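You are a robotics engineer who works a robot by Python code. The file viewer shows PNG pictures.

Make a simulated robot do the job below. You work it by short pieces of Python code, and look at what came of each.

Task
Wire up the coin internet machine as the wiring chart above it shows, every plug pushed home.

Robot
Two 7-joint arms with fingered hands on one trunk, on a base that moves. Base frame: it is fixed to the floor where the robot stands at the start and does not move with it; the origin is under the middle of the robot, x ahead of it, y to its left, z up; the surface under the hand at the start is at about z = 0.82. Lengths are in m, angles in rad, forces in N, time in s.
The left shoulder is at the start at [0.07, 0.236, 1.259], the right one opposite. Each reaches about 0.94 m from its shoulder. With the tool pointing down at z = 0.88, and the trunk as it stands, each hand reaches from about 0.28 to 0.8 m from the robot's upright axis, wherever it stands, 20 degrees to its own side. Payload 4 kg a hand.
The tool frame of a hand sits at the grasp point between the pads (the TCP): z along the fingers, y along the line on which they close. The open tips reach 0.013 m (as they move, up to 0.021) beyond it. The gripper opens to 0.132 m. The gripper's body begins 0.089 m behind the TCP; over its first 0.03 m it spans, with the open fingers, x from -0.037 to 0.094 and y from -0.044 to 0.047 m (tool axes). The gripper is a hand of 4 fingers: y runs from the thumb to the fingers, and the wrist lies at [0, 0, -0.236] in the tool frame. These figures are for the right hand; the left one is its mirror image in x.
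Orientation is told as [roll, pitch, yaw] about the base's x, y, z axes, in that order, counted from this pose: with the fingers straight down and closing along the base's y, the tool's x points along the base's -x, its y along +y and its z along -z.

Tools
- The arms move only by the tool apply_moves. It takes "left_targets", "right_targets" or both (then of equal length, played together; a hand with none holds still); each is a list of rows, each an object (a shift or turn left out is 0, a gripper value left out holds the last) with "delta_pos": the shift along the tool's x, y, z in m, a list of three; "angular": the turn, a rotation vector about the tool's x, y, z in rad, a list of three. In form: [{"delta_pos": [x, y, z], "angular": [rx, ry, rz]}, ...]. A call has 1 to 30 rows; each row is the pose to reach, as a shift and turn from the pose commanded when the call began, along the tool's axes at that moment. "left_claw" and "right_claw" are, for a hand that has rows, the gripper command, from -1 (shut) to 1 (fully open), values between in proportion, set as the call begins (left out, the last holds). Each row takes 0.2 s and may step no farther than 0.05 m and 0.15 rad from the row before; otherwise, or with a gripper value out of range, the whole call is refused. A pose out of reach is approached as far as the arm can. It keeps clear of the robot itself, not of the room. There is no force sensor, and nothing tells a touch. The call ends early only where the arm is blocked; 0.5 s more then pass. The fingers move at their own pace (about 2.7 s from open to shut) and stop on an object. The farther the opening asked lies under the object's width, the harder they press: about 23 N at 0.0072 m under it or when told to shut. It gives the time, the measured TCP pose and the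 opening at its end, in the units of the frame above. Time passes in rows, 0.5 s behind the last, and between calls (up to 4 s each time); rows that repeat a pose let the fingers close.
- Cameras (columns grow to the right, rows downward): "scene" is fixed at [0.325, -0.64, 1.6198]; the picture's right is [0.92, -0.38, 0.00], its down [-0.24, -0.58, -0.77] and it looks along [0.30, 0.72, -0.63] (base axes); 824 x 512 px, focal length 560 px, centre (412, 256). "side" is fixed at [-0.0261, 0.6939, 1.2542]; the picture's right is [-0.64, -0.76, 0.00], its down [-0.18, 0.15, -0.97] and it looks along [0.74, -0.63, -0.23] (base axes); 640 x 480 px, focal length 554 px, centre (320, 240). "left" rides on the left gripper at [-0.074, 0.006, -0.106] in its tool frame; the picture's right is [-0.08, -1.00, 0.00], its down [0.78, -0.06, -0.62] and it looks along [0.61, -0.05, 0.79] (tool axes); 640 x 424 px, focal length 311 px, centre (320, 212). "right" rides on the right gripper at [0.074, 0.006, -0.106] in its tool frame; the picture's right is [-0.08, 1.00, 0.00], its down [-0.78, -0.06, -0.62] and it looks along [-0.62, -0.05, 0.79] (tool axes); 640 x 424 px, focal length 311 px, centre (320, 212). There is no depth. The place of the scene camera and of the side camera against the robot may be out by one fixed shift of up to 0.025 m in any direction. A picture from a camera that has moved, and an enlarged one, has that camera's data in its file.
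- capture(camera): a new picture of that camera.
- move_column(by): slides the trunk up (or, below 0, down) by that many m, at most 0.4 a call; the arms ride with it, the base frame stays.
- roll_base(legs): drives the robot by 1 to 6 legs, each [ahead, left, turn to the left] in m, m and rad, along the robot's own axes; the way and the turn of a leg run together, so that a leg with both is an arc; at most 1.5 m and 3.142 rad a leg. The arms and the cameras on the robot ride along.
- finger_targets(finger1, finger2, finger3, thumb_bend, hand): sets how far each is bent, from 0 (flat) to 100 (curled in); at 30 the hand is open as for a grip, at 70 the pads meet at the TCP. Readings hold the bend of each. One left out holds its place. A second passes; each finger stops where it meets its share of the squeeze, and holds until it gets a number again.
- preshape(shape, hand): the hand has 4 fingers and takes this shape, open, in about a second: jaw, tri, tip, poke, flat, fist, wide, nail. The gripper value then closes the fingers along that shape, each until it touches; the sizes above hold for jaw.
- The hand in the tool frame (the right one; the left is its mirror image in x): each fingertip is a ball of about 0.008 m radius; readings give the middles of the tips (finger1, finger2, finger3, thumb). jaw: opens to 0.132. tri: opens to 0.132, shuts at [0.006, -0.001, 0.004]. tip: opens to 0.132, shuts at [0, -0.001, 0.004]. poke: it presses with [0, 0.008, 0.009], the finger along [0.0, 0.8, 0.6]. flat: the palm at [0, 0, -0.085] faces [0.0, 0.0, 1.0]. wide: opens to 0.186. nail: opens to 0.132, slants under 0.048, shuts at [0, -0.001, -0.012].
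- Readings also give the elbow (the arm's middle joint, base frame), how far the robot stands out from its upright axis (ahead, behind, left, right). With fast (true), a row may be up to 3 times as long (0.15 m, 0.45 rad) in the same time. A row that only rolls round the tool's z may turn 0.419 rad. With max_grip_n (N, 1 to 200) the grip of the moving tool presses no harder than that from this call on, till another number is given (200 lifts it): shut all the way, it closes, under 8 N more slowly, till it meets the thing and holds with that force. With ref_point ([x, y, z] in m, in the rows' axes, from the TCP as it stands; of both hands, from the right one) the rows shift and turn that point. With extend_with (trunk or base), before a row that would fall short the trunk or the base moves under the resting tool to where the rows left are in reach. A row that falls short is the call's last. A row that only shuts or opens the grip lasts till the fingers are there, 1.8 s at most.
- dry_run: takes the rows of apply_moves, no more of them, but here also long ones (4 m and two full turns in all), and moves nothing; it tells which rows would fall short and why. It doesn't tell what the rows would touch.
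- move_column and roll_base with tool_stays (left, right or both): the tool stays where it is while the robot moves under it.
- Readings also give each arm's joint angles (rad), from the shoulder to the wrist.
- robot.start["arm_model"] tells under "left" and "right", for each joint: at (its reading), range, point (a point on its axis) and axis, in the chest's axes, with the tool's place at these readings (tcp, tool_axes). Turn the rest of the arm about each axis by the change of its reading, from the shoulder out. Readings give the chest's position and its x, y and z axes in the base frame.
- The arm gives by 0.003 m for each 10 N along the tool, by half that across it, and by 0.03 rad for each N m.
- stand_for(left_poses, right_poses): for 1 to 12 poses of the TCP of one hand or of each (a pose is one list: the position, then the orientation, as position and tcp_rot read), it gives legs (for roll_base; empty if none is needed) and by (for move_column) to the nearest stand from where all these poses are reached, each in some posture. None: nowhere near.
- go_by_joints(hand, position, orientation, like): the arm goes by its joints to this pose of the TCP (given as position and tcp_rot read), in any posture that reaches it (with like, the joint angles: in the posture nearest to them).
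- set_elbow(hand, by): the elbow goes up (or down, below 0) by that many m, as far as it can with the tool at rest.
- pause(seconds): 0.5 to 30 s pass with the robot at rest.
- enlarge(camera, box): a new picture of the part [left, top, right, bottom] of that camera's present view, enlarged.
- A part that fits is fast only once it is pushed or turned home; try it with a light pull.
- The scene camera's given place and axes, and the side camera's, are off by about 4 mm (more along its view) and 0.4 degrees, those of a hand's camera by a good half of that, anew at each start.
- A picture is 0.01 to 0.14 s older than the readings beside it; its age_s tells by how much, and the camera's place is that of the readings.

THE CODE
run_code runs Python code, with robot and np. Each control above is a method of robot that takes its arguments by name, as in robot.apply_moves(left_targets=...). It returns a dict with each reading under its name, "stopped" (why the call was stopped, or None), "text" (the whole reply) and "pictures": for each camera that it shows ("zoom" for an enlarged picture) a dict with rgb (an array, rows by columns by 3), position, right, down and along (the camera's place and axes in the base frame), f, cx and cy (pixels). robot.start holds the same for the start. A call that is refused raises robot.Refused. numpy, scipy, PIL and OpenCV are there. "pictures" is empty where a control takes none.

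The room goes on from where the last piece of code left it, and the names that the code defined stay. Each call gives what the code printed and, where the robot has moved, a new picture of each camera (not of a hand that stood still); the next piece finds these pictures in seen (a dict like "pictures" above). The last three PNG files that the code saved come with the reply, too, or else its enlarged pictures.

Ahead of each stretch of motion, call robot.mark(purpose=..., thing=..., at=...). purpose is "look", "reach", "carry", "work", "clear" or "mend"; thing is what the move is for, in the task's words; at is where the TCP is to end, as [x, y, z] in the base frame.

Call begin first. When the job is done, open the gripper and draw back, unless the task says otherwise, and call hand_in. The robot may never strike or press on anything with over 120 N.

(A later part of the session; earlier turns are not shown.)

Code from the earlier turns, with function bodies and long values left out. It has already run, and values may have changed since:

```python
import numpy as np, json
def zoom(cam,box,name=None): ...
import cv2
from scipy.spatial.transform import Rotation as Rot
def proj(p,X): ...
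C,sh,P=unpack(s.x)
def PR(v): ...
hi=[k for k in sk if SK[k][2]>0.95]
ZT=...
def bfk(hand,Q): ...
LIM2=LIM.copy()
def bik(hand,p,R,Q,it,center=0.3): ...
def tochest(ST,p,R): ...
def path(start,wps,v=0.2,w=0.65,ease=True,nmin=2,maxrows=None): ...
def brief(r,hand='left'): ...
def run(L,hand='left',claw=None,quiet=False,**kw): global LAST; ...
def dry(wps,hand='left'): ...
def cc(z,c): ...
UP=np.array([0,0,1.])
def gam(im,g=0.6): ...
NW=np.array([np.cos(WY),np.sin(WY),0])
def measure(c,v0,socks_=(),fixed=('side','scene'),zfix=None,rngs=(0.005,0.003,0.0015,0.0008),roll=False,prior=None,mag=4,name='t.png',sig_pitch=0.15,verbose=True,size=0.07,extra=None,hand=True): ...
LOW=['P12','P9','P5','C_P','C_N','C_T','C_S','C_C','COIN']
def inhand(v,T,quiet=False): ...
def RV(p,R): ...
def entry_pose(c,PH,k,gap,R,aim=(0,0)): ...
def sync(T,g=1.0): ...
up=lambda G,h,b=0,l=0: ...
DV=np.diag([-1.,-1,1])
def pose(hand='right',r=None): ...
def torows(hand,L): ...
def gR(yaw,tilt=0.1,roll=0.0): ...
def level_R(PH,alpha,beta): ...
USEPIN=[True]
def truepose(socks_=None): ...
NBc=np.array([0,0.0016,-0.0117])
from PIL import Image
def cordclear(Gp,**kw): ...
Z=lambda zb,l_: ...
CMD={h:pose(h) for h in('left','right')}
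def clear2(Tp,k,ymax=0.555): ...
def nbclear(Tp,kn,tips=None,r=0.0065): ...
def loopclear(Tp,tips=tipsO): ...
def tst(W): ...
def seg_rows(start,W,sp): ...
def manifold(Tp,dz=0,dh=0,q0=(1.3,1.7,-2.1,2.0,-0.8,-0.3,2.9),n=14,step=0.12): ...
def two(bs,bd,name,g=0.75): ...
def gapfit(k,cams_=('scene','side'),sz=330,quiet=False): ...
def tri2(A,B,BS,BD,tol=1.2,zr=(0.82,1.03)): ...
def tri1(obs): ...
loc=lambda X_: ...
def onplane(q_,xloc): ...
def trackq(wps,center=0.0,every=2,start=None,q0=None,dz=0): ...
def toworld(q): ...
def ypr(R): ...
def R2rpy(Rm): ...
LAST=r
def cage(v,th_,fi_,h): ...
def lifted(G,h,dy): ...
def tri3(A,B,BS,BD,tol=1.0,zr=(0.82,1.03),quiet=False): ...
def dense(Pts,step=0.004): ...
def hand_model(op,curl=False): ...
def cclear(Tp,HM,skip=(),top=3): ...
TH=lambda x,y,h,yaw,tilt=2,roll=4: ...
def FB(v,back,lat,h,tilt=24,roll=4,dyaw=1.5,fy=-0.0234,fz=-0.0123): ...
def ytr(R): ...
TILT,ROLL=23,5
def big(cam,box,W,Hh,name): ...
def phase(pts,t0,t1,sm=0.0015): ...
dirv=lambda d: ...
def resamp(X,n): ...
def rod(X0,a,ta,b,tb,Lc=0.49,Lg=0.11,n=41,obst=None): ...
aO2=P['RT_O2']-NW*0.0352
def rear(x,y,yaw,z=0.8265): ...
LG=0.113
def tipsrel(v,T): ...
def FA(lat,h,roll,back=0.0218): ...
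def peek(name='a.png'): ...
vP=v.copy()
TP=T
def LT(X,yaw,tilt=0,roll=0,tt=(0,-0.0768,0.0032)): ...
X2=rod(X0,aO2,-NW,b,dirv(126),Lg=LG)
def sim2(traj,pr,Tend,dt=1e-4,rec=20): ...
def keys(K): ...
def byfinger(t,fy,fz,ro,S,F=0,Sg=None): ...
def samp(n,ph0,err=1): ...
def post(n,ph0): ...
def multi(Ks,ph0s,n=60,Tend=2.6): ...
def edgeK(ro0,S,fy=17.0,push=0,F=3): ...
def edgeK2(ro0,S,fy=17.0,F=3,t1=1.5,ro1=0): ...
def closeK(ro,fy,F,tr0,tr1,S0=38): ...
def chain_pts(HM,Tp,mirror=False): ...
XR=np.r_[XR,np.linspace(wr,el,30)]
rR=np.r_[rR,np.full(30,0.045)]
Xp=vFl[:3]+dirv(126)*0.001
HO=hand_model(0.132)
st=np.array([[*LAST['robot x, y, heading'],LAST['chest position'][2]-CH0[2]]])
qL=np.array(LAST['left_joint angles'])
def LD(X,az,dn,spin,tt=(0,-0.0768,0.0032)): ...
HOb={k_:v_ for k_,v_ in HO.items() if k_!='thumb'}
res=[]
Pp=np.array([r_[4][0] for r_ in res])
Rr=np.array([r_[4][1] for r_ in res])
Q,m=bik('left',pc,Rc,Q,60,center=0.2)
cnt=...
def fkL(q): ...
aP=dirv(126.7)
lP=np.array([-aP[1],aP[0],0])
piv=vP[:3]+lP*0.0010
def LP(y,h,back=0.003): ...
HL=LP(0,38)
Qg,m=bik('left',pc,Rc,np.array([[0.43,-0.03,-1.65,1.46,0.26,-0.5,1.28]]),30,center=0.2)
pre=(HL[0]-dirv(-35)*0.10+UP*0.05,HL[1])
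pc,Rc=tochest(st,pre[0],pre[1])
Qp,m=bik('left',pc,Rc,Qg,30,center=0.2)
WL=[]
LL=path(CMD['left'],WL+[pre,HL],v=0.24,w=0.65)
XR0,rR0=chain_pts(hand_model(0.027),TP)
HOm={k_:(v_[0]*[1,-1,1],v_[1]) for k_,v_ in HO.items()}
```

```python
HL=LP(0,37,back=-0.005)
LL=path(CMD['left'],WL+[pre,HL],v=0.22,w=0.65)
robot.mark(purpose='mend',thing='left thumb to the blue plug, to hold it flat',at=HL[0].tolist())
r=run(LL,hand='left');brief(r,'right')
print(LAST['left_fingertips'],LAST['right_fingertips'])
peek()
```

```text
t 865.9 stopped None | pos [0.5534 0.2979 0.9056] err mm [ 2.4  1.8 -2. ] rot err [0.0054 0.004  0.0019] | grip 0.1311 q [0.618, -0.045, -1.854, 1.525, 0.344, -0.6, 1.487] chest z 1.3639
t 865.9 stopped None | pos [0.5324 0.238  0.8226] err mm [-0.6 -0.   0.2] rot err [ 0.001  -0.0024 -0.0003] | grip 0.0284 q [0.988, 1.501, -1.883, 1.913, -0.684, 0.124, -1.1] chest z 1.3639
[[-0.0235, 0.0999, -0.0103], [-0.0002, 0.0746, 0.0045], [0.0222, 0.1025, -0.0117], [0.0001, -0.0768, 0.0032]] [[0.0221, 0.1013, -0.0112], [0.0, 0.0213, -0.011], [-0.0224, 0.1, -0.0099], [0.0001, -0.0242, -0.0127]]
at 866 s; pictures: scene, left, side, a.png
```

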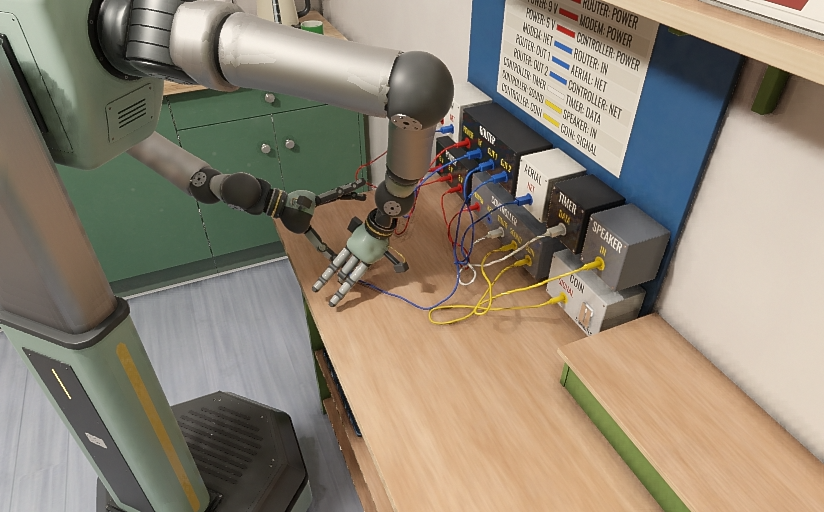

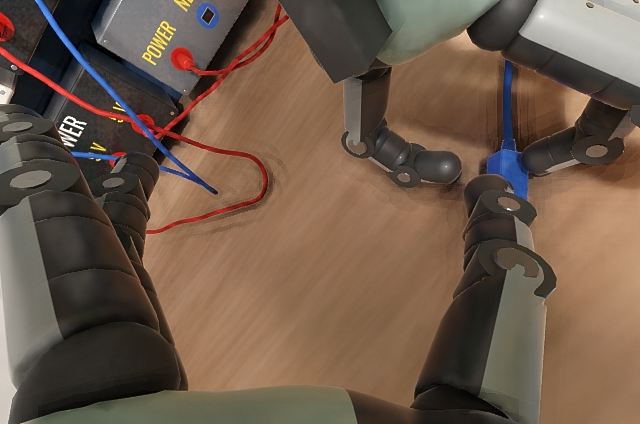

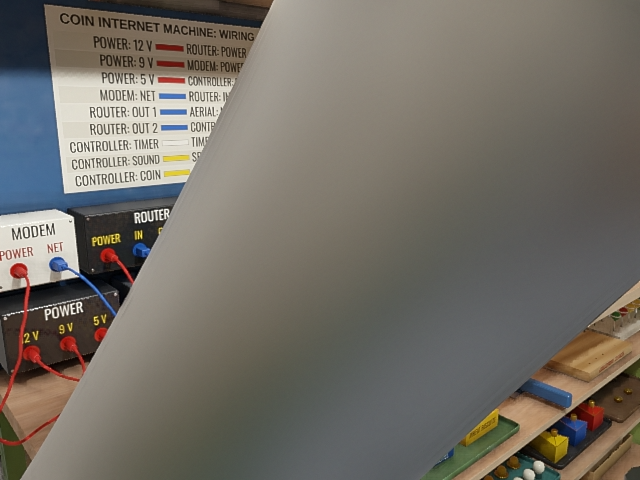

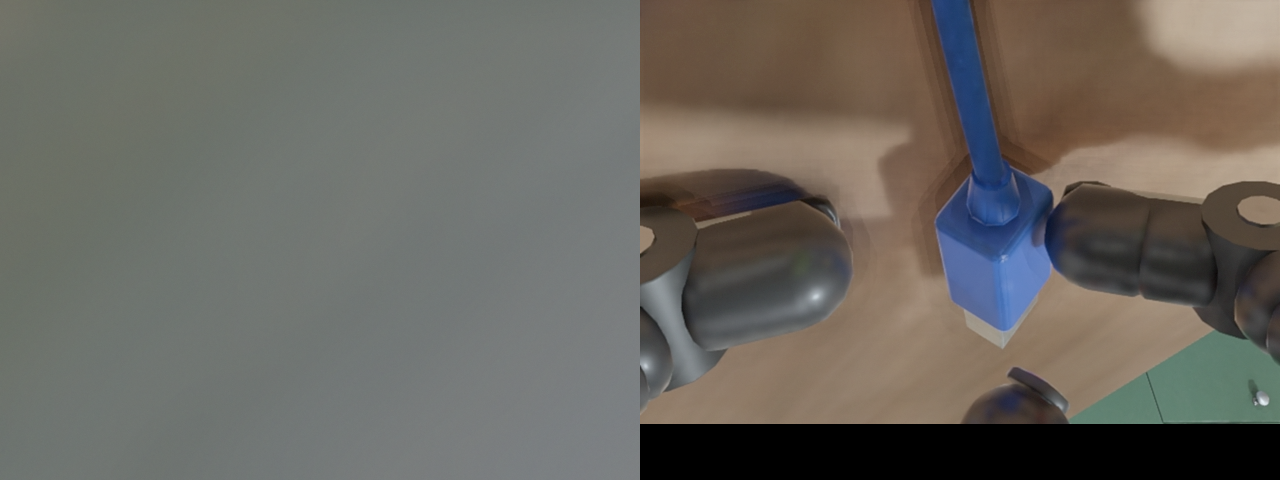

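```python
def ltip():
    p_,R_=pose('left');return p_+R_@np.array(LAST['left_fingertips'][3])
def chk(v0,name='a.png',zfix=0.8294):
    v,T,vs=measure('b',v0,[],(),zfix=zfix,mag=3,rngs=(0.003,0.002,0.001,0.0006),sig_pitch=0.03,name=None,roll=True)
    tipsrel(v,T);X=ltip();a=dirv(np.degrees(v[3]));l=np.array([-a[1],a[0],0])
    print('left thumb back %.1f left %.1f h %.1f'%(-(X-v[:3])@a*1e3,(X-v[:3])@l*1e3,(X[2]-ZT)*1e3))
    im=np.zeros((424,1280,3),np.uint8);RT=T[0]+(np.array(LAST['right_fingertips'])@DV)@T[1].T
    for j,(cam,box) in enumerate((('right',[230,150,420,300]),('left',[410,110,600,240]))):
        z=cc(zoom(cam,box),cam);g=np.ascontiguousarray(gam(z['rgb'],0.7))
        for Y,col in((X,(255,255,0)),(RT[1],(0,255,0)),(RT[3],(0,255,0))):
            u,w=proj(z,Y);d=(Y-z['position'])@z['along'];cv2.circle(g,(int(u),int(w)),int(z['f']*0.008/d),col,1)
        p_,R_=PR(v)
        for sy in(1,-1):
            for sz in(1,-1):
                A_=proj(z,np.array([p_+R_@[x_,sy*0.00715,sz*0.0062] for x_ in(0,-0.0272)])).astype(int);cv2.line(g,tuple(A_[0].tolist()),tuple(A_[1].tolist()),(255,0,255),1)
        im[:,640*j:640*j+640]=g
    Image.fromarray(im).save(name);return v,T
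v,T=chk(vP)
```

```text
plug [0.5152 0.2511 0.8299] [126.4  -2.2 -44.4] [('right', 233, 0.1)] sockets []
tcp [0.5317 0.2393 0.8227] vs cmd mm [-1.4  1.3  0.3] [ 0.0009 -0.0017 -0.0015]
rear back 45.0 left 93.1 h 21.0 [0.467 0.16 ]
f2 back 23.7 left 13.0 h 16.1 [0.519 0.224]
front back 3.4 left 89.6 h 36.7 [0.445 0.195]
thumb back 24.1 left -32.1 h 10.1 [0.555 0.251]
left thumb back -1.9 left -2.2 h 34.8
at 866 s; pictures: a.png
```

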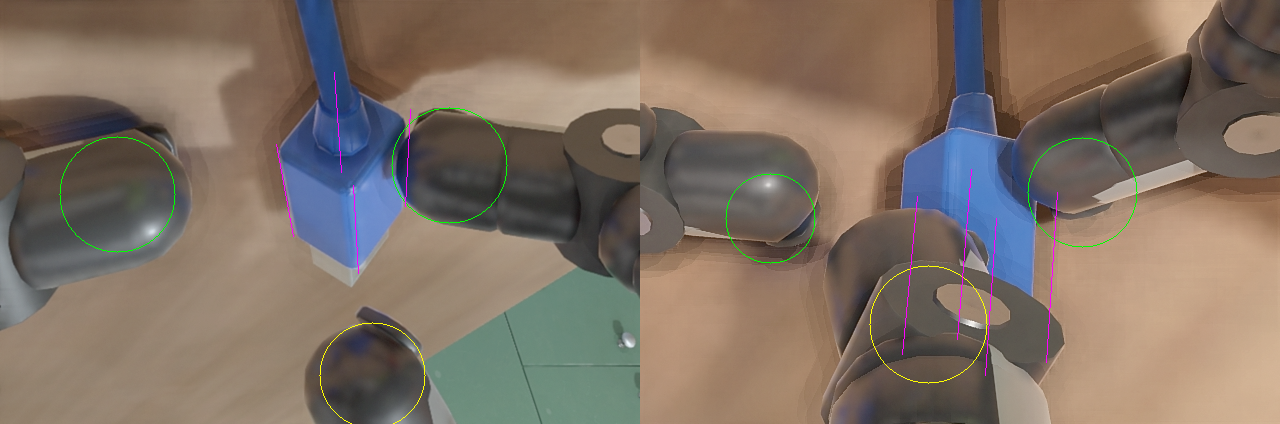

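```python
X=ltip()-lP*0.0012
print('now: back %.1f left %.1f h %.1f'%(-(X-piv)@aP*1e3,(X-piv)@lP*1e3,(X[2]-ZT)*1e3))
Xc=CMD['left'][0]+CMD['left'][1]@np.array([0,-0.0768,0.0032]);dL=(X-Xc)*0.7
def LP2(y,h,back=0.004):
    p_,R_=LP(y,h,back);return p_-dL,R_
L=[LP2(-0.5,33.5,-0.002),LP2(-0.5,31,0.002),LP2(-1.5,29.0),LP2(-4.5,27.6),LP2(-7.5,25.8),LP2(-10,23.6),LP2(-11,21.6)]
robot.mark(purpose='mend',thing='roll the blue plug flat and hold it with the left thumb',at=L[-1][0].tolist())
r=run(L,hand='left');print(LAST['left_fingertips'])
v0=vP.copy();v0[:3]-=lP*0.0062;v0[2]=ZT+0.0062;v0[5]=0;v0[4]=0
zr=zoom('right',[230,150,420,300]);zl=zoom('left',[410,110,600,240])
Image.fromarray(np.c_['1,3',gam(zr['rgb'],0.7),gam(zl['rgb'],0.7)] if False else np.concatenate([gam(zr['rgb'],0.7),gam(zl['rgb'],0.7)],1)).save('a.png')
```

```text
now: back -5.3 left -4.3 h 34.8
t 867.9 stopped None | pos [0.5652 0.2939 0.8948] err mm [2.3 0.5 1. ] rot err [0.0013 0.0061 0.001 ] | grip 0.131 q [0.611, -0.077, -1.852, 1.452, 0.328, -0.56, 1.513] chest z 1.3644
[[-0.0235, 0.0999, -0.0103], [-0.0002, 0.0746, 0.0045], [0.0222, 0.1025, -0.0117], [-0.0005, -0.0749, 0.0039]]
at 868 s; pictures: scene, left, side, a.png
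```

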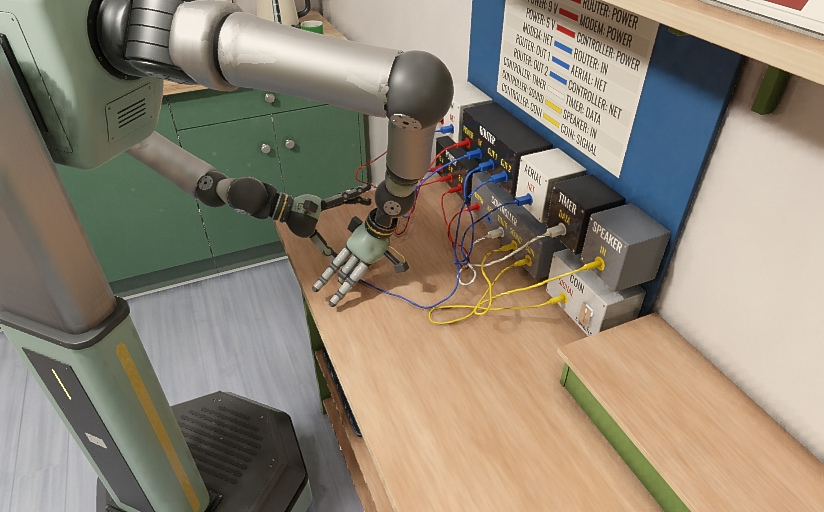

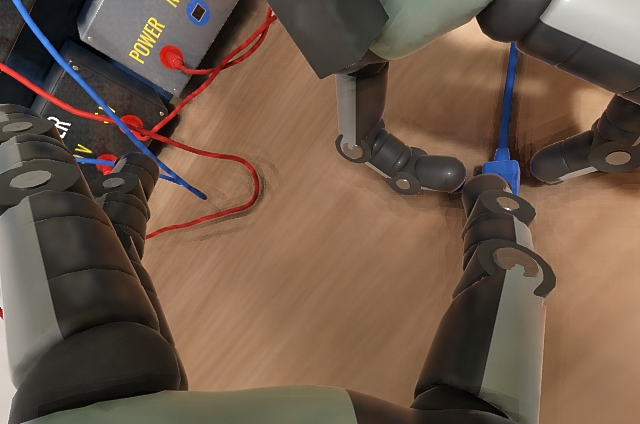

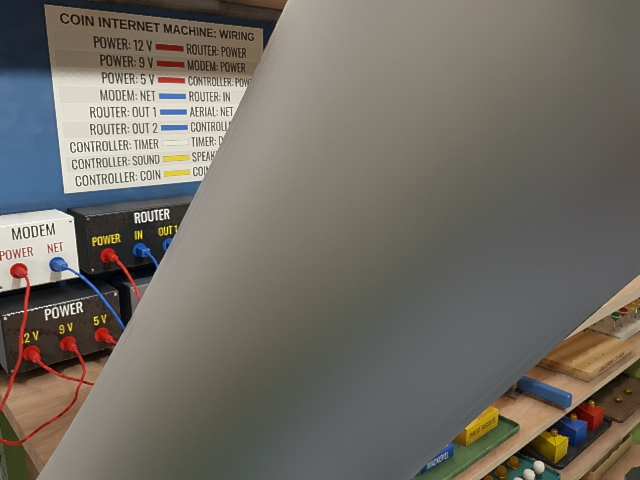

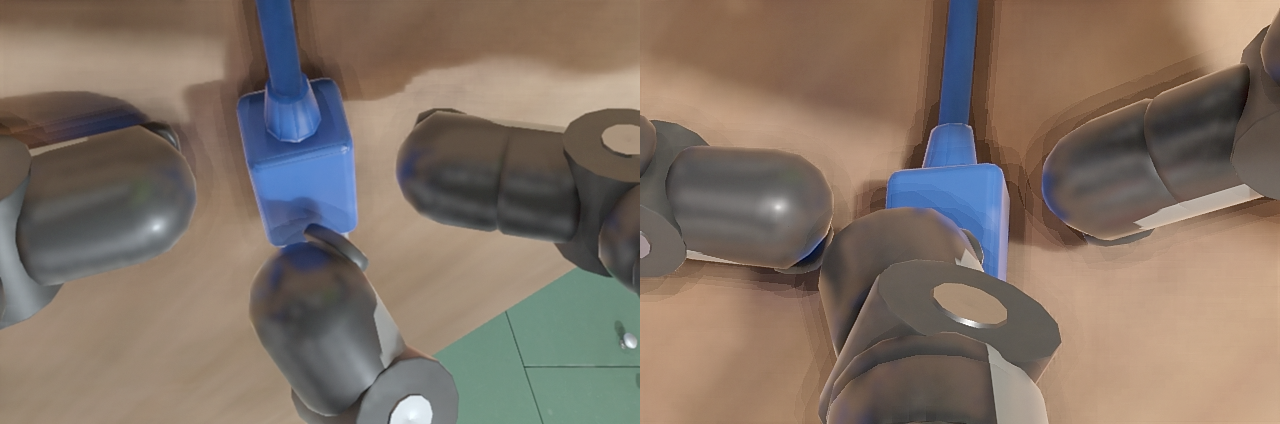

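```python
v,T,vs=measure('b',v0,[],(),zfix=ZT+0.0062,mag=3,rngs=(0.003,0.002,0.001,0.0006),sig_pitch=0.003,name='t.png',roll=True)
tipsrel(v,T);print('axial shift from before',(v[:3]-vP[:3])@aP,'lateral',(v[:3]-vP[:3])@lP)
```

```text
plug [0.5221 0.2533 0.8264] [126.6   0.   -0.9] [('right', 267, 0.13)] sockets []
tcp [0.5326 0.239  0.8229] vs cmd mm [-0.4  0.9  0.5] [ 0.0023 -0.0039 -0.0045]
rear back 42.8 left 99.6 h 21.0 [0.468 0.16 ]
f2 back 22.1 left 19.4 h 16.3 [0.52  0.224]
front back 1.3 left 95.9 h 36.7 [0.446 0.195]
thumb back 22.4 left -24.3 h 9.6 [0.555 0.25 ]
axial shift from before 0.0009986164591399853 lateral -0.006655878401312832
at 868 s; pictures: t.png
```

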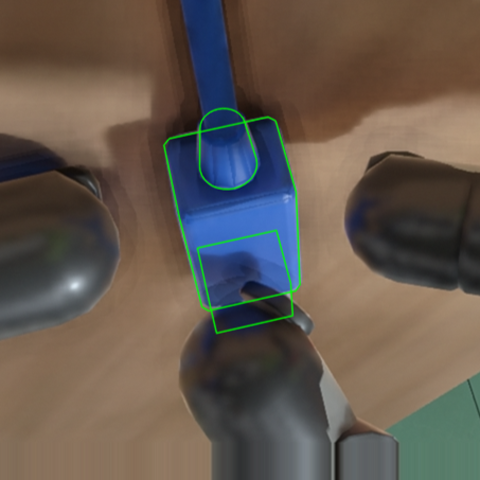

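```python
vG=v.copy();sync((np.r_[T[0][:2],CMD['right'][0][2]],T[1]),0.6)
G=FB(vG,0.0216,0.0222,0.0108,tilt=TILT,roll=4.6,dyaw=1.5,fy=-0.0213,fz=-0.011)
robot.mark(purpose='mend',thing='pinch the flat blue plug',at=G[0].tolist())
run(path(CMD['right'],[G],v=0.02,w=0.15,nmin=3))
v,T,vs=measure('b',vG,[],(),zfix=ZT+0.0062,mag=3,rngs=(0.002,0.001,0.0006),sig_pitch=0.003,name='t.png',roll=True)
tipsrel(v,T);inhand(v,T)
```

```text
t 869.4 stopped None | pos [0.5319 0.2383 0.8209] err mm [ 1.4 -0.4  1.8] rot err [-0.0034 -0.0039  0.0013] | grip 0.0287 q [0.96, 1.534, -1.899, 1.955, -0.588, 0.066, -1.162] chest z 1.3643
plug [0.5223 0.2535 0.8264] [126.7   0.   -0.7] [('right', 273, 0.12)] sockets []
tcp [0.5315 0.2388 0.8202] vs cmd mm [0.9 0.1 1.2] [-0.0031 -0.0027  0.0002]
rear back 44.3 left 101.7 h 10.0 [0.467 0.157]
f2 back 22.0 left 21.7 h 12.0 [0.518 0.223]
front back 2.1 left 101.0 h 26.2 [0.443 0.191]
thumb back 22.3 left -23.2 h 10.3 [0.554 0.249]
in hand: shoulder [18.3  1.3  0.8] axis at pinch (y,z) mm [ 0.9 -6.8] nose-down 22.7 yaw(to fingers) 1.4
at 869 s; pictures: scene, right, side, t.png
```

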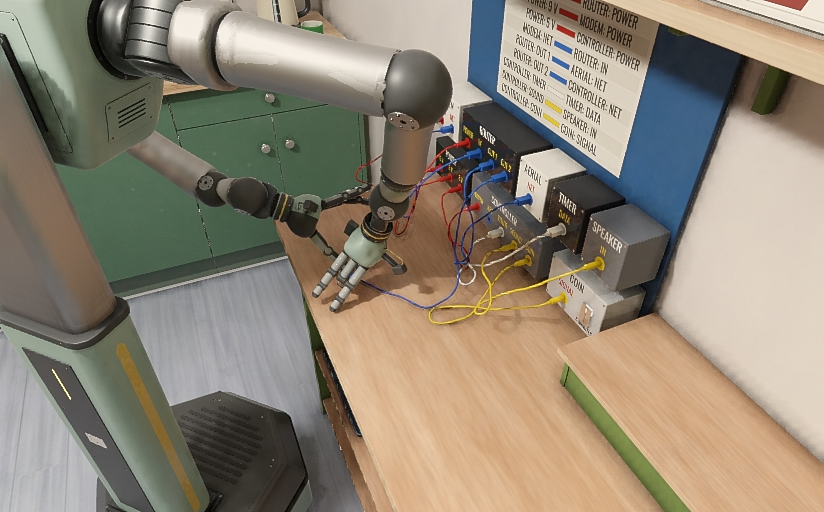

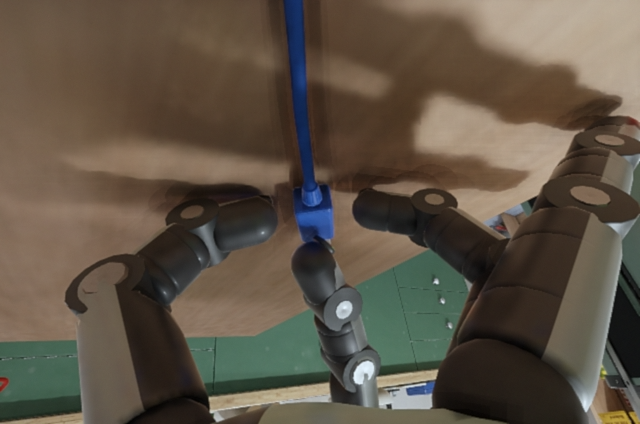

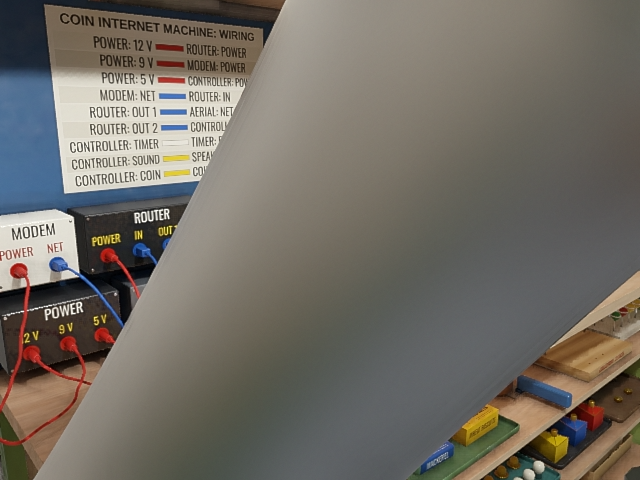

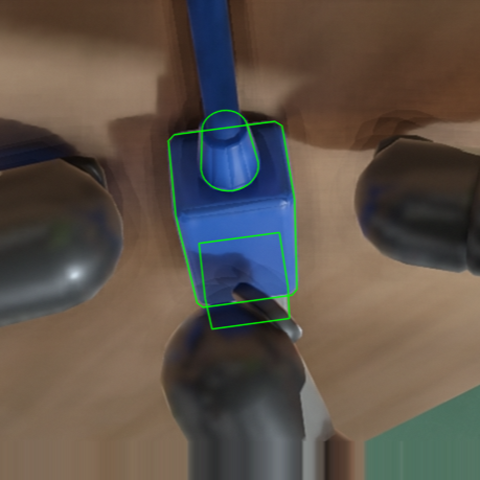

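```python
G=FB(vG,0.0216,0.0228,0.0097,tilt=22.3,roll=3.6,dyaw=1.5,fy=-0.0213,fz=-0.011)
run([G]*4,claw=-1,max_grip_n=6)
print(LAST['right_fingertips'],LAST['right_bend'])
HL2=LP2(-8,36,-0.008)
robot.mark(purpose='clear',thing='left thumb off the blue plug',at=HL2[0].tolist())
run(path(CMD['left'],[LP2(-10.5,27,0.003),HL2],v=0.04),hand='left')
v,T,vs=measure('b',vG,[],(),zfix=ZT+0.0062,mag=3,rngs=(0.002,0.001,0.0006),sig_pitch=0.02,name='t.png',roll=True)
tipsrel(v,T);inhand(v,T)
zr=zoom('right',[230,150,420,300]);zl=zoom('left',[410,110,600,240])
Image.fromarray(np.concatenate([gam(zr['rgb'],0.7),gam(zl['rgb'],0.7)],1)).save('a.png')
```

```text
t 870.7 stopped None | pos [0.531  0.2383 0.8192] err mm [ 0.7 -0.   0.9] rot err [-0.0012  0.0027 -0.0003] | grip 0.0125 q [0.953, 1.538, -1.902, 1.965, -0.567, 0.047, -1.168] chest z 1.3643
[[0.0225, 0.1004, -0.01], [0.0002, 0.0131, -0.01], [-0.023, 0.0996, -0.0096], [0.0009, -0.0171, -0.0136]] [2.0, 72.0, 3.0, 55.0]
t 872.1 stopped None | pos [0.5533 0.3013 0.9067] err mm [ 0.   0.  -1.5] rot err [0.0044 0.0039 0.0029] | grip 0.1317 q [0.621, -0.037, -1.848, 1.532, 0.339, -0.599, 1.489] chest z 1.3643
plug [0.5204 0.2529 0.8262] [127.6   0.3   0.5] [('right', 253, 0.02)] sockets []
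tcp [0.5287 0.2375 0.8195] vs cmd mm [-1.6 -0.8  1.3] [-0.0065  0.0105 -0.0054]
rear back 42.0 left 100.0 h 5.8 [0.467 0.159]
f2 back 21.3 left 13.0 h 10.6 [0.523 0.228]
front back -4.4 left 82.0 h 11.1 [0.453 0.206]
thumb back 23.1 left -15.2 h 10.4 [0.547 0.244]
in hand: shoulder [18.5  2.3  0.2] axis at pinch (y,z) mm [ 2.3 -7.5] nose-down 22.6 yaw(to fingers) 0.2
at 872 s; pictures: scene, right, left, side, t.png, a.png
```

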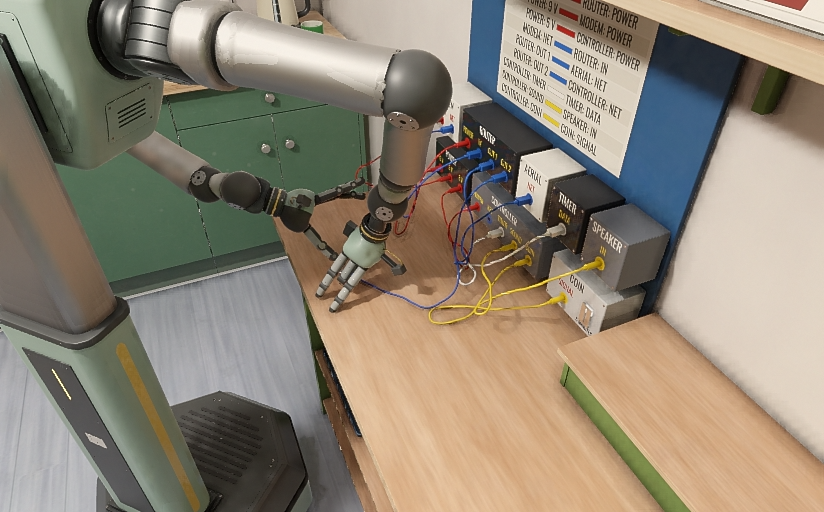

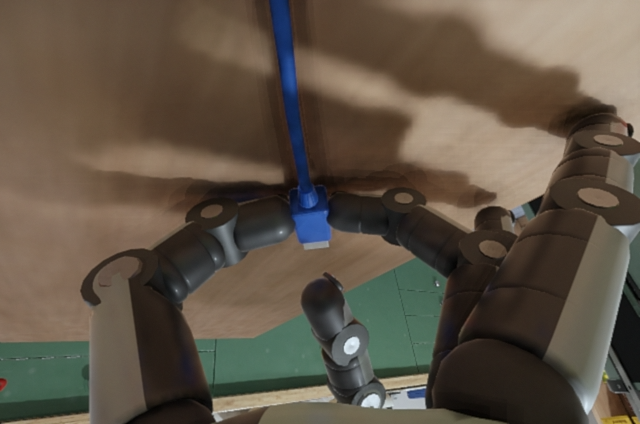

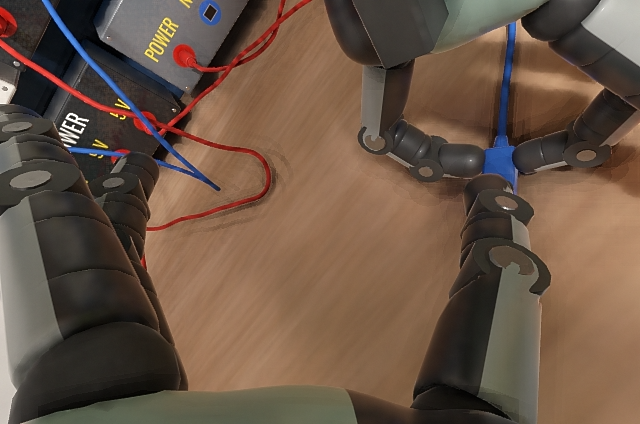

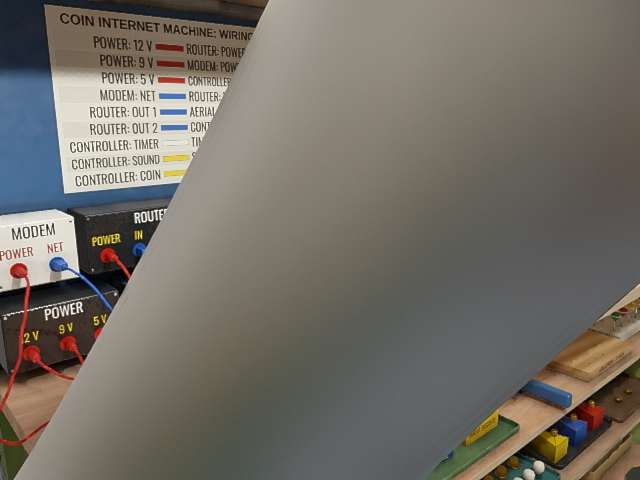

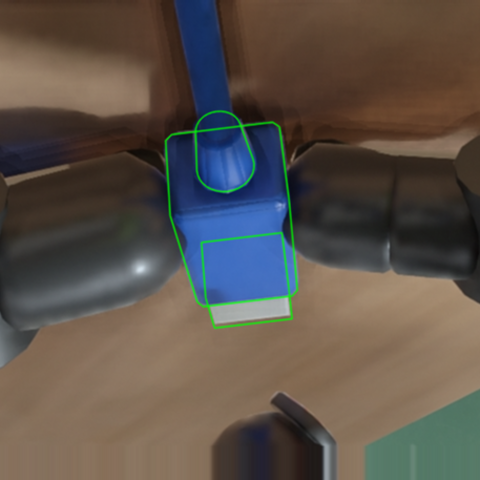

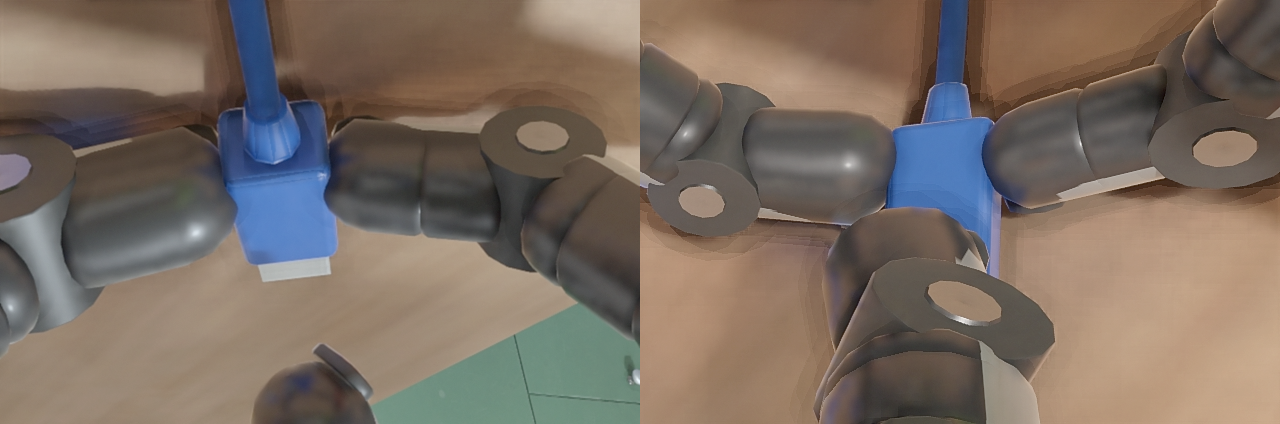

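```python
PH=inhand(v,T,quiet=True);vH=v.copy()
def HP(x,y,h,yaw,tilt=24,roll=3.5):
    R=gR(np.radians(yaw),np.radians(tilt),np.radians(roll));return np.array([x,y,ZT+h])-R@NBc,R
print(np.round(CMD['right'][0]+CMD['right'][1]@NBc,4))
HMc=hand_model(0.014)
def cordat(Tp,X0,PH):
    R_=Tp[1]@PH[1];b=Tp[0]+Tp[1]@PH[0]-R_[:,0]*0.0352
    return rod(X0+np.outer(np.linspace(0,1,41)**2,b-X0[-1]),aO2,-NW,b,R_[:,0],Lg=LG,Lc=0.495)
def ownclear(Tp,X,HM):
    Xd=resamp(X[:-4],120);out=[]
    for hn,(Hp,hr) in HM.items():
        out.append((int(round((np.linalg.norm((Tp[0]+Hp@Tp[1].T)[:,None]-Xd[None],axis=2).min()-hr-0.0026)*1e3)),hn))
    return sorted(out)[:2]
Wc=[HP(0.535,0.236,0.04,127),HP(0.538,0.25,0.052,105),HP(0.548,0.262,0.058,82),HP(0.57,0.268,0.06,58),HP(0.60,0.268,0.062,35),HP(0.64,0.26,0.066,16),HP(0.68,0.25,0.07,6),HP(0.72,0.245,0.07,4),HP(0.76,0.25,0.066,4),HP(0.80,0.256,0.06,4),HP(0.826,0.257,0.056,3)]
X=X2.copy()
for Tp in Wc:
    X=cordat(Tp,X,PH)
    print(np.round(Tp[0],3),ownclear(Tp,X,HMc),cclear(Tp,HMc,skip=('B3low','B3up'),top=3),'minx',np.round(X[X[:,0].argmin()],3),'miny',np.round(X[X[:,1].argmin()],3))
trackq(Wc,every=3)
```

```text
[0.5348 0.2362 0.829 ]
[0.53  0.238 0.849] [(53, 'f2'), (53, 'thumb')] [(106, 'cam', 'B2'), (125, 'thumb', 'R1'), (128, 'ball', 'B2')] minx [0.543 0.225 0.856] miny [0.687 0.094 0.828]
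[0.535 0.254 0.861] [(51, 'thumb'), (54, 'f2')] [(128, 'thumb', 'R1'), (144, 'cam', 'B2'), (147, 'palm', 'B2')] minx [0.542 0.237 0.868] miny [0.66  0.108 0.824]
[0.546 0.267 0.867] [(50, 'thumb'), (55, 'f2')] [(129, 'thumb', 'R1'), (145, 'thumb', 'B2'), (155, 'palm', 'B2')] minx [0.544 0.224 0.87 ] miny [0.646 0.121 0.824]
[0.571 0.273 0.869] [(49, 'thumb'), (56, 'f2')] [(123, 'thumb', 'R1'), (130, 'thumb', 'B2'), (142, 'f2', 'R1')] minx [0.547 0.201 0.858] miny [0.638 0.129 0.826]
[0.603 0.273 0.871] [(48, 'thumb'), (56, 'f2')] [(110, 'thumb', 'R1'), (111, 'f2', 'R1'), (115, 'thumb', 'B2')] minx [0.554 0.203 0.853] miny [0.646 0.133 0.83 ]
[0.644 0.263 0.875] [(48, 'thumb'), (56, 'f2')] [(60, 'front', 'B1'), (62, 'front', 'R1'), (81, 'f2', 'R1')] minx [0.572 0.195 0.843] miny [0.659 0.131 0.835]
[0.684 0.253 0.879] [(49, 'thumb'), (56, 'f2')] [(19, 'front', 'R1'), (22, 'front', 'B1'), (40, 'rear', 'R1')] minx [0.594 0.193 0.84 ] miny [0.675 0.125 0.841]
[0.725 0.248 0.879] [(37, 'thumb'), (55, 'f2')] [(9, 'rear', 'R1'), (14, 'front', 'R1'), (27, 'front', 'B1')] minx [0.62  0.18  0.829] miny [0.69  0.117 0.851]
[0.765 0.253 0.875] [(30, 'palm'), (31, 'thumb')] [(11, 'thumb', 'R5'), (13, 'rear', 'R1'), (15, 'front', 'R5')] minx [0.641 0.174 0.823] miny [0.688 0.117 0.872]
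[0.805 0.259 0.869] [(7, 'palm'), (21, 'wrist')] [(-4, 'palm', 'B2'), (4, 'block', 'B2'), (6, 'rear', 'R5')] minx [0.646 0.168 0.839] miny [0.669 0.14  0.899]
[0.831 0.259 0.865] [(5, 'palm'), (10, 'wrist')] [(-25, 'palm', 'B2'), (-13, 'wrist', 'B2'), (-3, 'rear', 'R5')] minx [0.644 0.179 0.86 ] miny [0.664 0.165 0.915]
0 [0.53  0.238 0.835] [ 0.97  1.56 -1.88  1.99 -0.6   0.06 -1.15] 0.53 0.203
3 [0.533 0.25  0.86 ] [ 0.98  1.65 -1.89  2.1  -0.49 -0.   -0.89] 0.42 0.209
6 [0.542 0.264 0.866] [ 0.97  1.68 -1.94  2.18 -0.33 -0.17 -0.56] 0.33 0.213
9 [0.561 0.272 0.869] [ 0.96  1.67 -1.98  2.23 -0.21 -0.36 -0.24] 0.28 0.213
12 [0.588 0.273 0.871] [ 0.98  1.64 -1.98  2.25 -0.18 -0.56  0.12] 0.26 0.21
15 [0.626 0.268 0.874] [ 1.03  1.58 -1.93  2.22 -0.35 -0.72  0.59] 0.29 0.204
18 [0.711 0.248 0.879] [ 1.12  1.54 -1.84  2.04 -0.62 -0.65  0.99] 0.47 0.197
21 [0.817 0.259 0.868] [ 1.16  1.4  -1.8   1.68 -0.65 -0.44  0.91] 0.77 0.187
22 [0.831 0.259 0.865] [ 1.17  1.37 -1.8   1.63 -0.65 -0.41  0.9 ] 0.77 0.187
at 872 s; pictures: none, as the robot has not moved
```

```python
PARKL=(np.array([-0.1598,0.877,0.812]),np.array([[-0.0362,0.9993,-0.0003],[0.9844,0.0358,0.1722],[0.1721,0.0059,-0.9851]]));PARKL=(PARKL[0],Rot.from_matrix(PARKL[1]).as_matrix())
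LL=path(CMD['left'],[pre]+WL[::-1]+[PARKL],v=0.24,w=0.65)
G0=CMD['right']
LR=[G0,up(G0,0.003),up(G0,0.009),up(G0,0.017)]
LR+=path(LR[-1],Wc[:5],v=0.06,w=0.5,nmin=len(LL)-4)
n_=max(len(LL),len(LR));LL+= [LL[-1]]*(n_-len(LL));LR+=[LR[-1]]*(n_-len(LR));print(n_)
cl=[]
for A_,B_ in zip(LL,LR):
    XL,rL=chain_pts(HO,A_,True);XR,rR=chain_pts(HMc,B_);cl.append(round(float((np.linalg.norm(XL[:,None]-XR[None],axis=2)-rL[:,None]-rR[None]).min()),3))
print(cl)
print(robot.dry_run(left_targets=torows('left',LL),right_targets=torows('right',LR))['text'])
```

```text
24
[0.036, 0.05, 0.084, 0.126, 0.175, 0.227, 0.269, 0.298, 0.325, 0.342, 0.36, 0.38, 0.402, 0.431, 0.465, 0.501, 0.539, 0.579, 0.624, 0.671, 0.719, 0.754, 0.773, 0.775]
every row is in reach
left fingertips at the last pose, as now bent (base frame): [[-0.059, 0.855, 0.819], [-0.086, 0.88, 0.808], [-0.058, 0.9, 0.829], [-0.236, 0.874, 0.808]]
right fingertips at the last pose, as now bent (base frame): [[0.526, 0.339, 0.876], [0.592, 0.279, 0.883], [0.574, 0.351, 0.883], [0.608, 0.256, 0.883]]
at 872 s; pictures: scene, side
```

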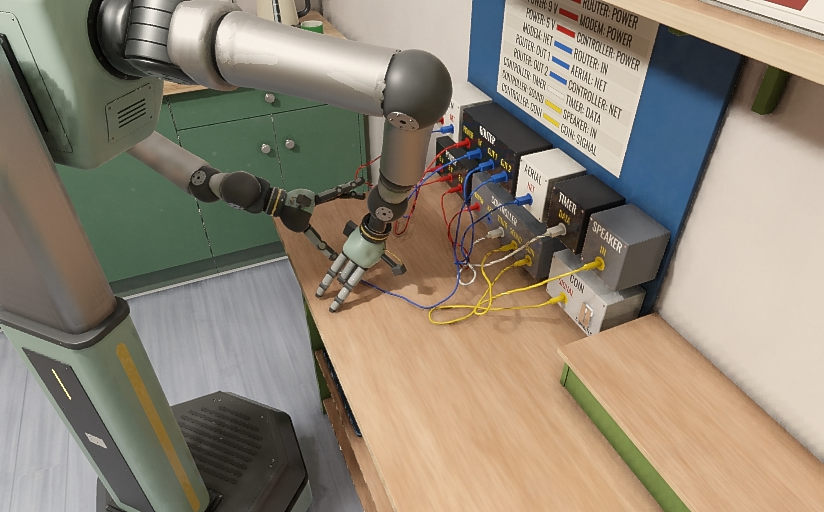

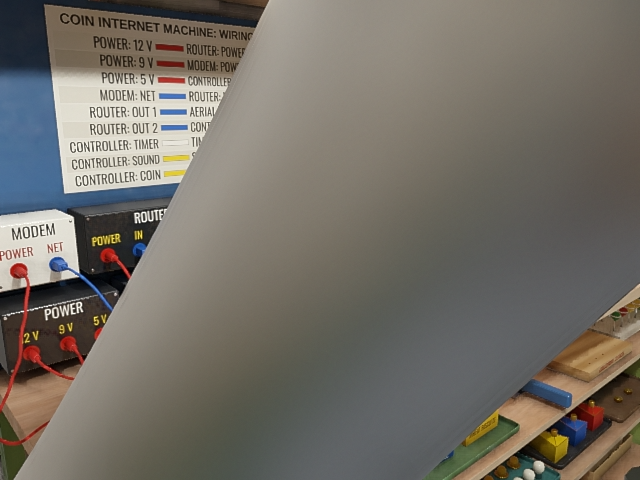

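```python
robot.mark(purpose='carry',thing='blue plug, to CONTROLLER NET socket',at=(P['C_N']-NW*0.045).tolist())
r=robot.apply_moves(left_targets=torows('left',LL),right_targets=torows('right',LR),right_claw=-1,max_grip_n=8);LAST=r
if r['stopped']: print(r['text']);CMD['left']=pose('left');CMD['right']=pose('right')
else: CMD['left']=LL[-1];CMD['right']=LR[-1]
brief(r,'left');brief(r,'right');print(LAST['right_fingertips'])
USEPIN[0]=True
Tn=truepose();v0=RV(Tn[0]+Tn[1]@PH[0],Tn[1]@PH[1])
v,T,vs=measure('b',v0,LOW+hi,('side','scene'),mag=3,rngs=(0.0025,0.0015,0.001,0.0006),sig_pitch=0.15,name='t.png',roll=True);PH=inhand(v,T)
two([330,130,530,330],[90,230,350,425],'a.png')
```

```text
t 877.9 stopped None | pos [-0.159   0.8766  0.8145] err mm [ 0.8 -0.4  2.5] rot err [ 0.0021 -0.0019  0.0057] | grip 0.1317 q [1.122, 1.721, -2.131, 1.925, -0.454, -0.36, 0.827] chest z 1.3619
t 877.9 stopped None | pos [0.6005 0.2724 0.8719] err mm [-2.1 -0.2  0.4] rot err [-0.004   0.0046  0.007 ] | grip 0.0094 q [0.962, 1.641, -1.936, 2.26, -0.222, -0.637, 0.298] chest z 1.3619
[[0.0232, 0.0875, -0.0014], [0.0006, 0.0108, -0.0098], [-0.0231, 0.0869, -0.0015], [0.0009, -0.0171, -0.0136]]
plug [0.618  0.2799 0.879 ] [34.5 -2.3 -3.2] [('right', 250, 0.05), ('scene', 30, 0.21)] sockets ['P12', 'P9', 'P5', 'C_P', 'C_S']
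tcp [0.6017 0.272  0.8722] vs cmd mm [-0.9 -0.6  0.7] [-0.0034  0.0041  0.0055]
in hand: shoulder [19.2  2.5  0.7] axis at pinch (y,z) mm [ 2.3 -6.8] nose-down 21.4 yaw(to fingers) 0.7
at 878 s; pictures: scene, right, left, side, t.png, a.png
```

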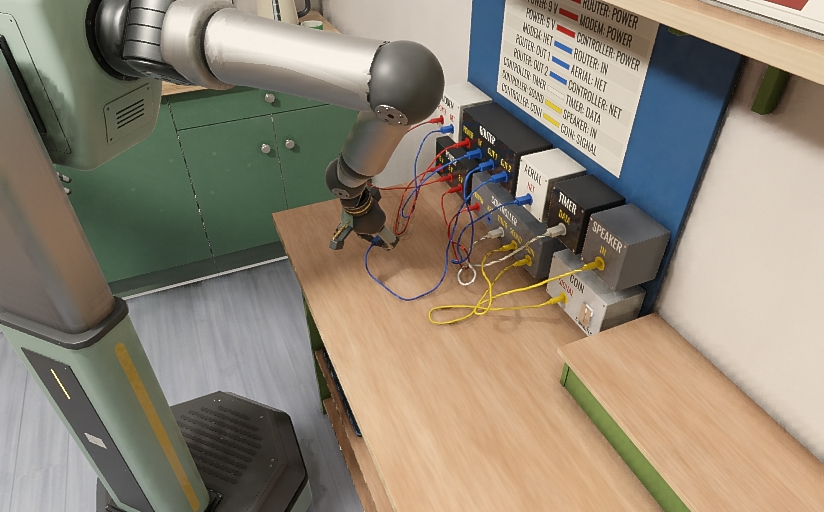

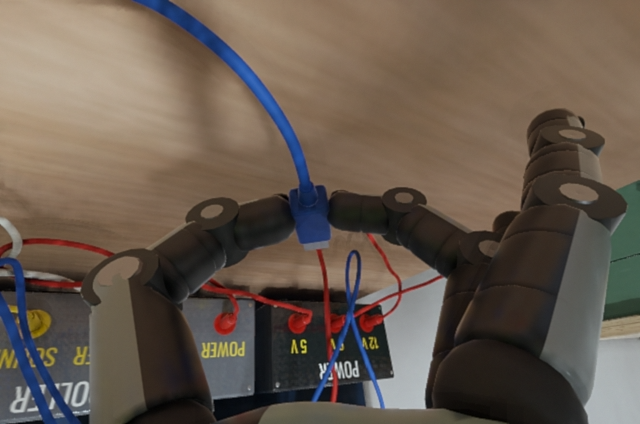

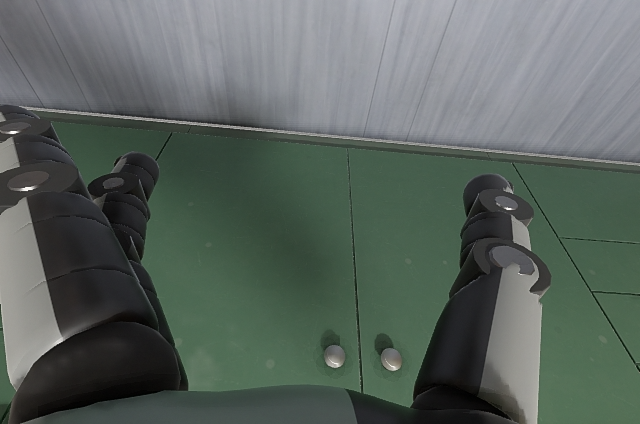

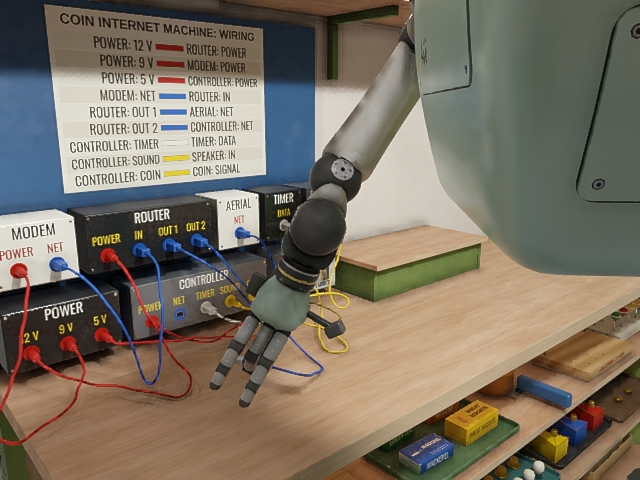

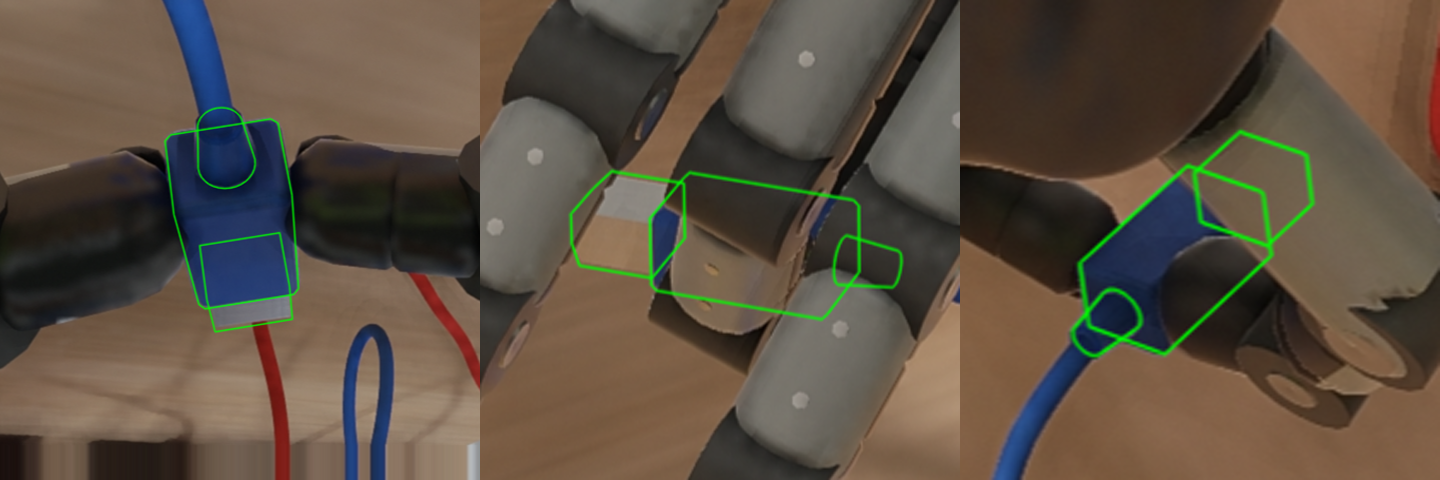

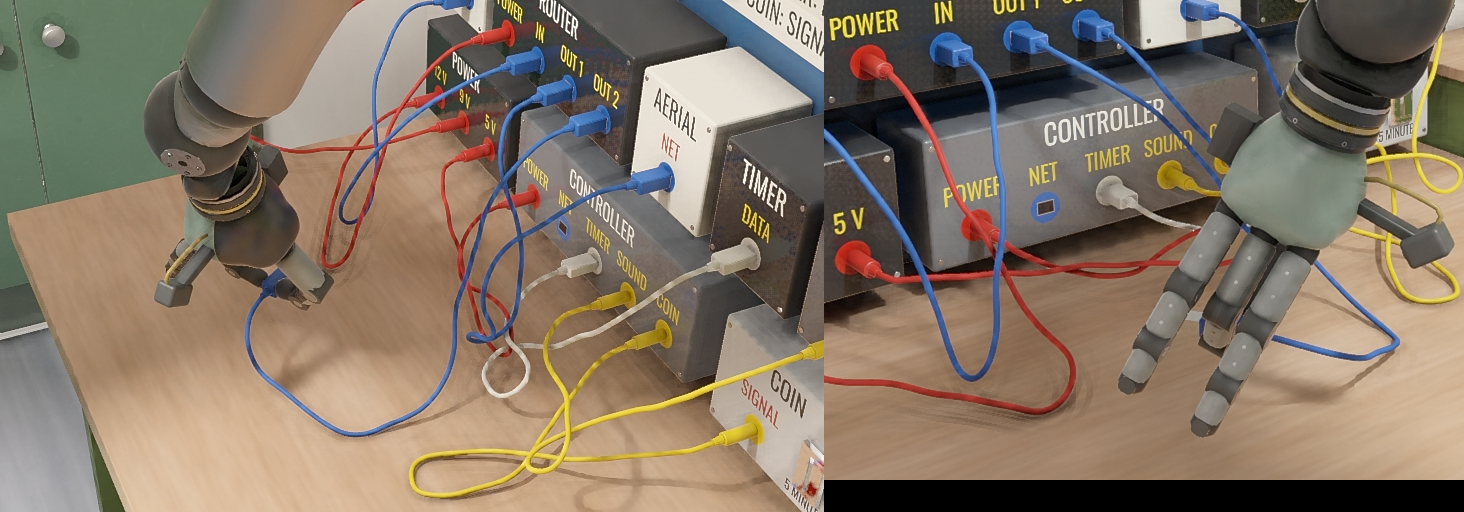

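```python
c,k='b','C_N'
R_,RO=level_R(PH,23.0,2);print('roll needed',RO)
PRE=entry_pose(c,PH,k,0.011,R_);print('PRE ball line',PRE[0]+PRE[1]@NBc,cclear(PRE,HMc,skip=('B3low','B3up'),top=6))
X=cordat(CMD['right'],X2,PH);Xk={}
for x_,y_ in((0.64,0.26),(0.68,0.25),(0.72,0.245),(0.76,0.25),(0.79,0.256)):
    X=cordat(HP(x_,y_,0.07,6,23,6),X,PH);Xk[x_]=X
for x_ in(0.68,0.70,0.72,0.74,0.76,0.78,0.80):
    best=[]
    Xc_=Xk[min(Xk,key=lambda a:abs(a-x_))]
    for y_ in(0.235,0.242,0.25,0.258,0.265):
        for h_ in(0.065,0.075,0.085):
            Tp=HP(x_,y_,h_,5,23,6);a_=cclear(Tp,HMc,skip=('B3low','B3up'),top=1)[0];b_=ownclear(Tp,Xc_[:-2],{k_:HMc[k_] for k_ in('thumb','palm','wrist','cam')})[0]
            best.append((min(a_[0],b_[0]),y_,h_,a_,b_))
    print(x_,sorted(best)[::-1][:2])
```

```text
roll needed 6.6481766238399675
PRE ball line [0.8263 0.2563 0.8757] [(-30, 'palm', 'B2'), (-18, 'wrist', 'B2'), (-2, 'rear', 'R5'), (6, 'block', 'B2'), (6, 'thumb', 'B2'), (6, 'thumb', 'W')]
0.68 [(33, 0.235, 0.085, (33, 'front', 'B1'), (57, 'thumb')), (31, 0.235, 0.075, (31, 'front', 'R1'), (55, 'thumb'))]
0.7 [(25, 0.235, 0.085, (25, 'front', 'B1'), (40, 'thumb')), (23, 0.235, 0.075, (23, 'front', 'R1'), (38, 'thumb'))]
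0.72 [(25, 0.235, 0.085, (25, 'front', 'R1'), (30, 'thumb')), (22, 0.235, 0.075, (22, 'rear', 'R1'), (29, 'thumb'))]
0.74 [(15, 0.242, 0.085, (15, 'rear', 'R1'), (18, 'thumb')), (15, 0.235, 0.075, (17, 'rear', 'R1'), (15, 'thumb'))]
0.76 [(16, 0.242, 0.075, (16, 'rear', 'R1'), (18, 'thumb')), (13, 0.242, 0.085, (17, 'rear', 'R1'), (13, 'thumb'))]
0.78 [(15, 0.265, 0.075, (15, 'rear', 'R1'), (20, 'palm')), (14, 0.258, 0.065, (14, 'front', 'R5'), (14, 'palm'))]
0.8 [(-2, 0.265, 0.075, (-2, 'palm', 'B2'), (9, 'palm')), (-3, 0.265, 0.085, (-3, 'thumb', 'B2'), (10, 'palm'))]
at 878 s; pictures: none, as the robot has not moved
```

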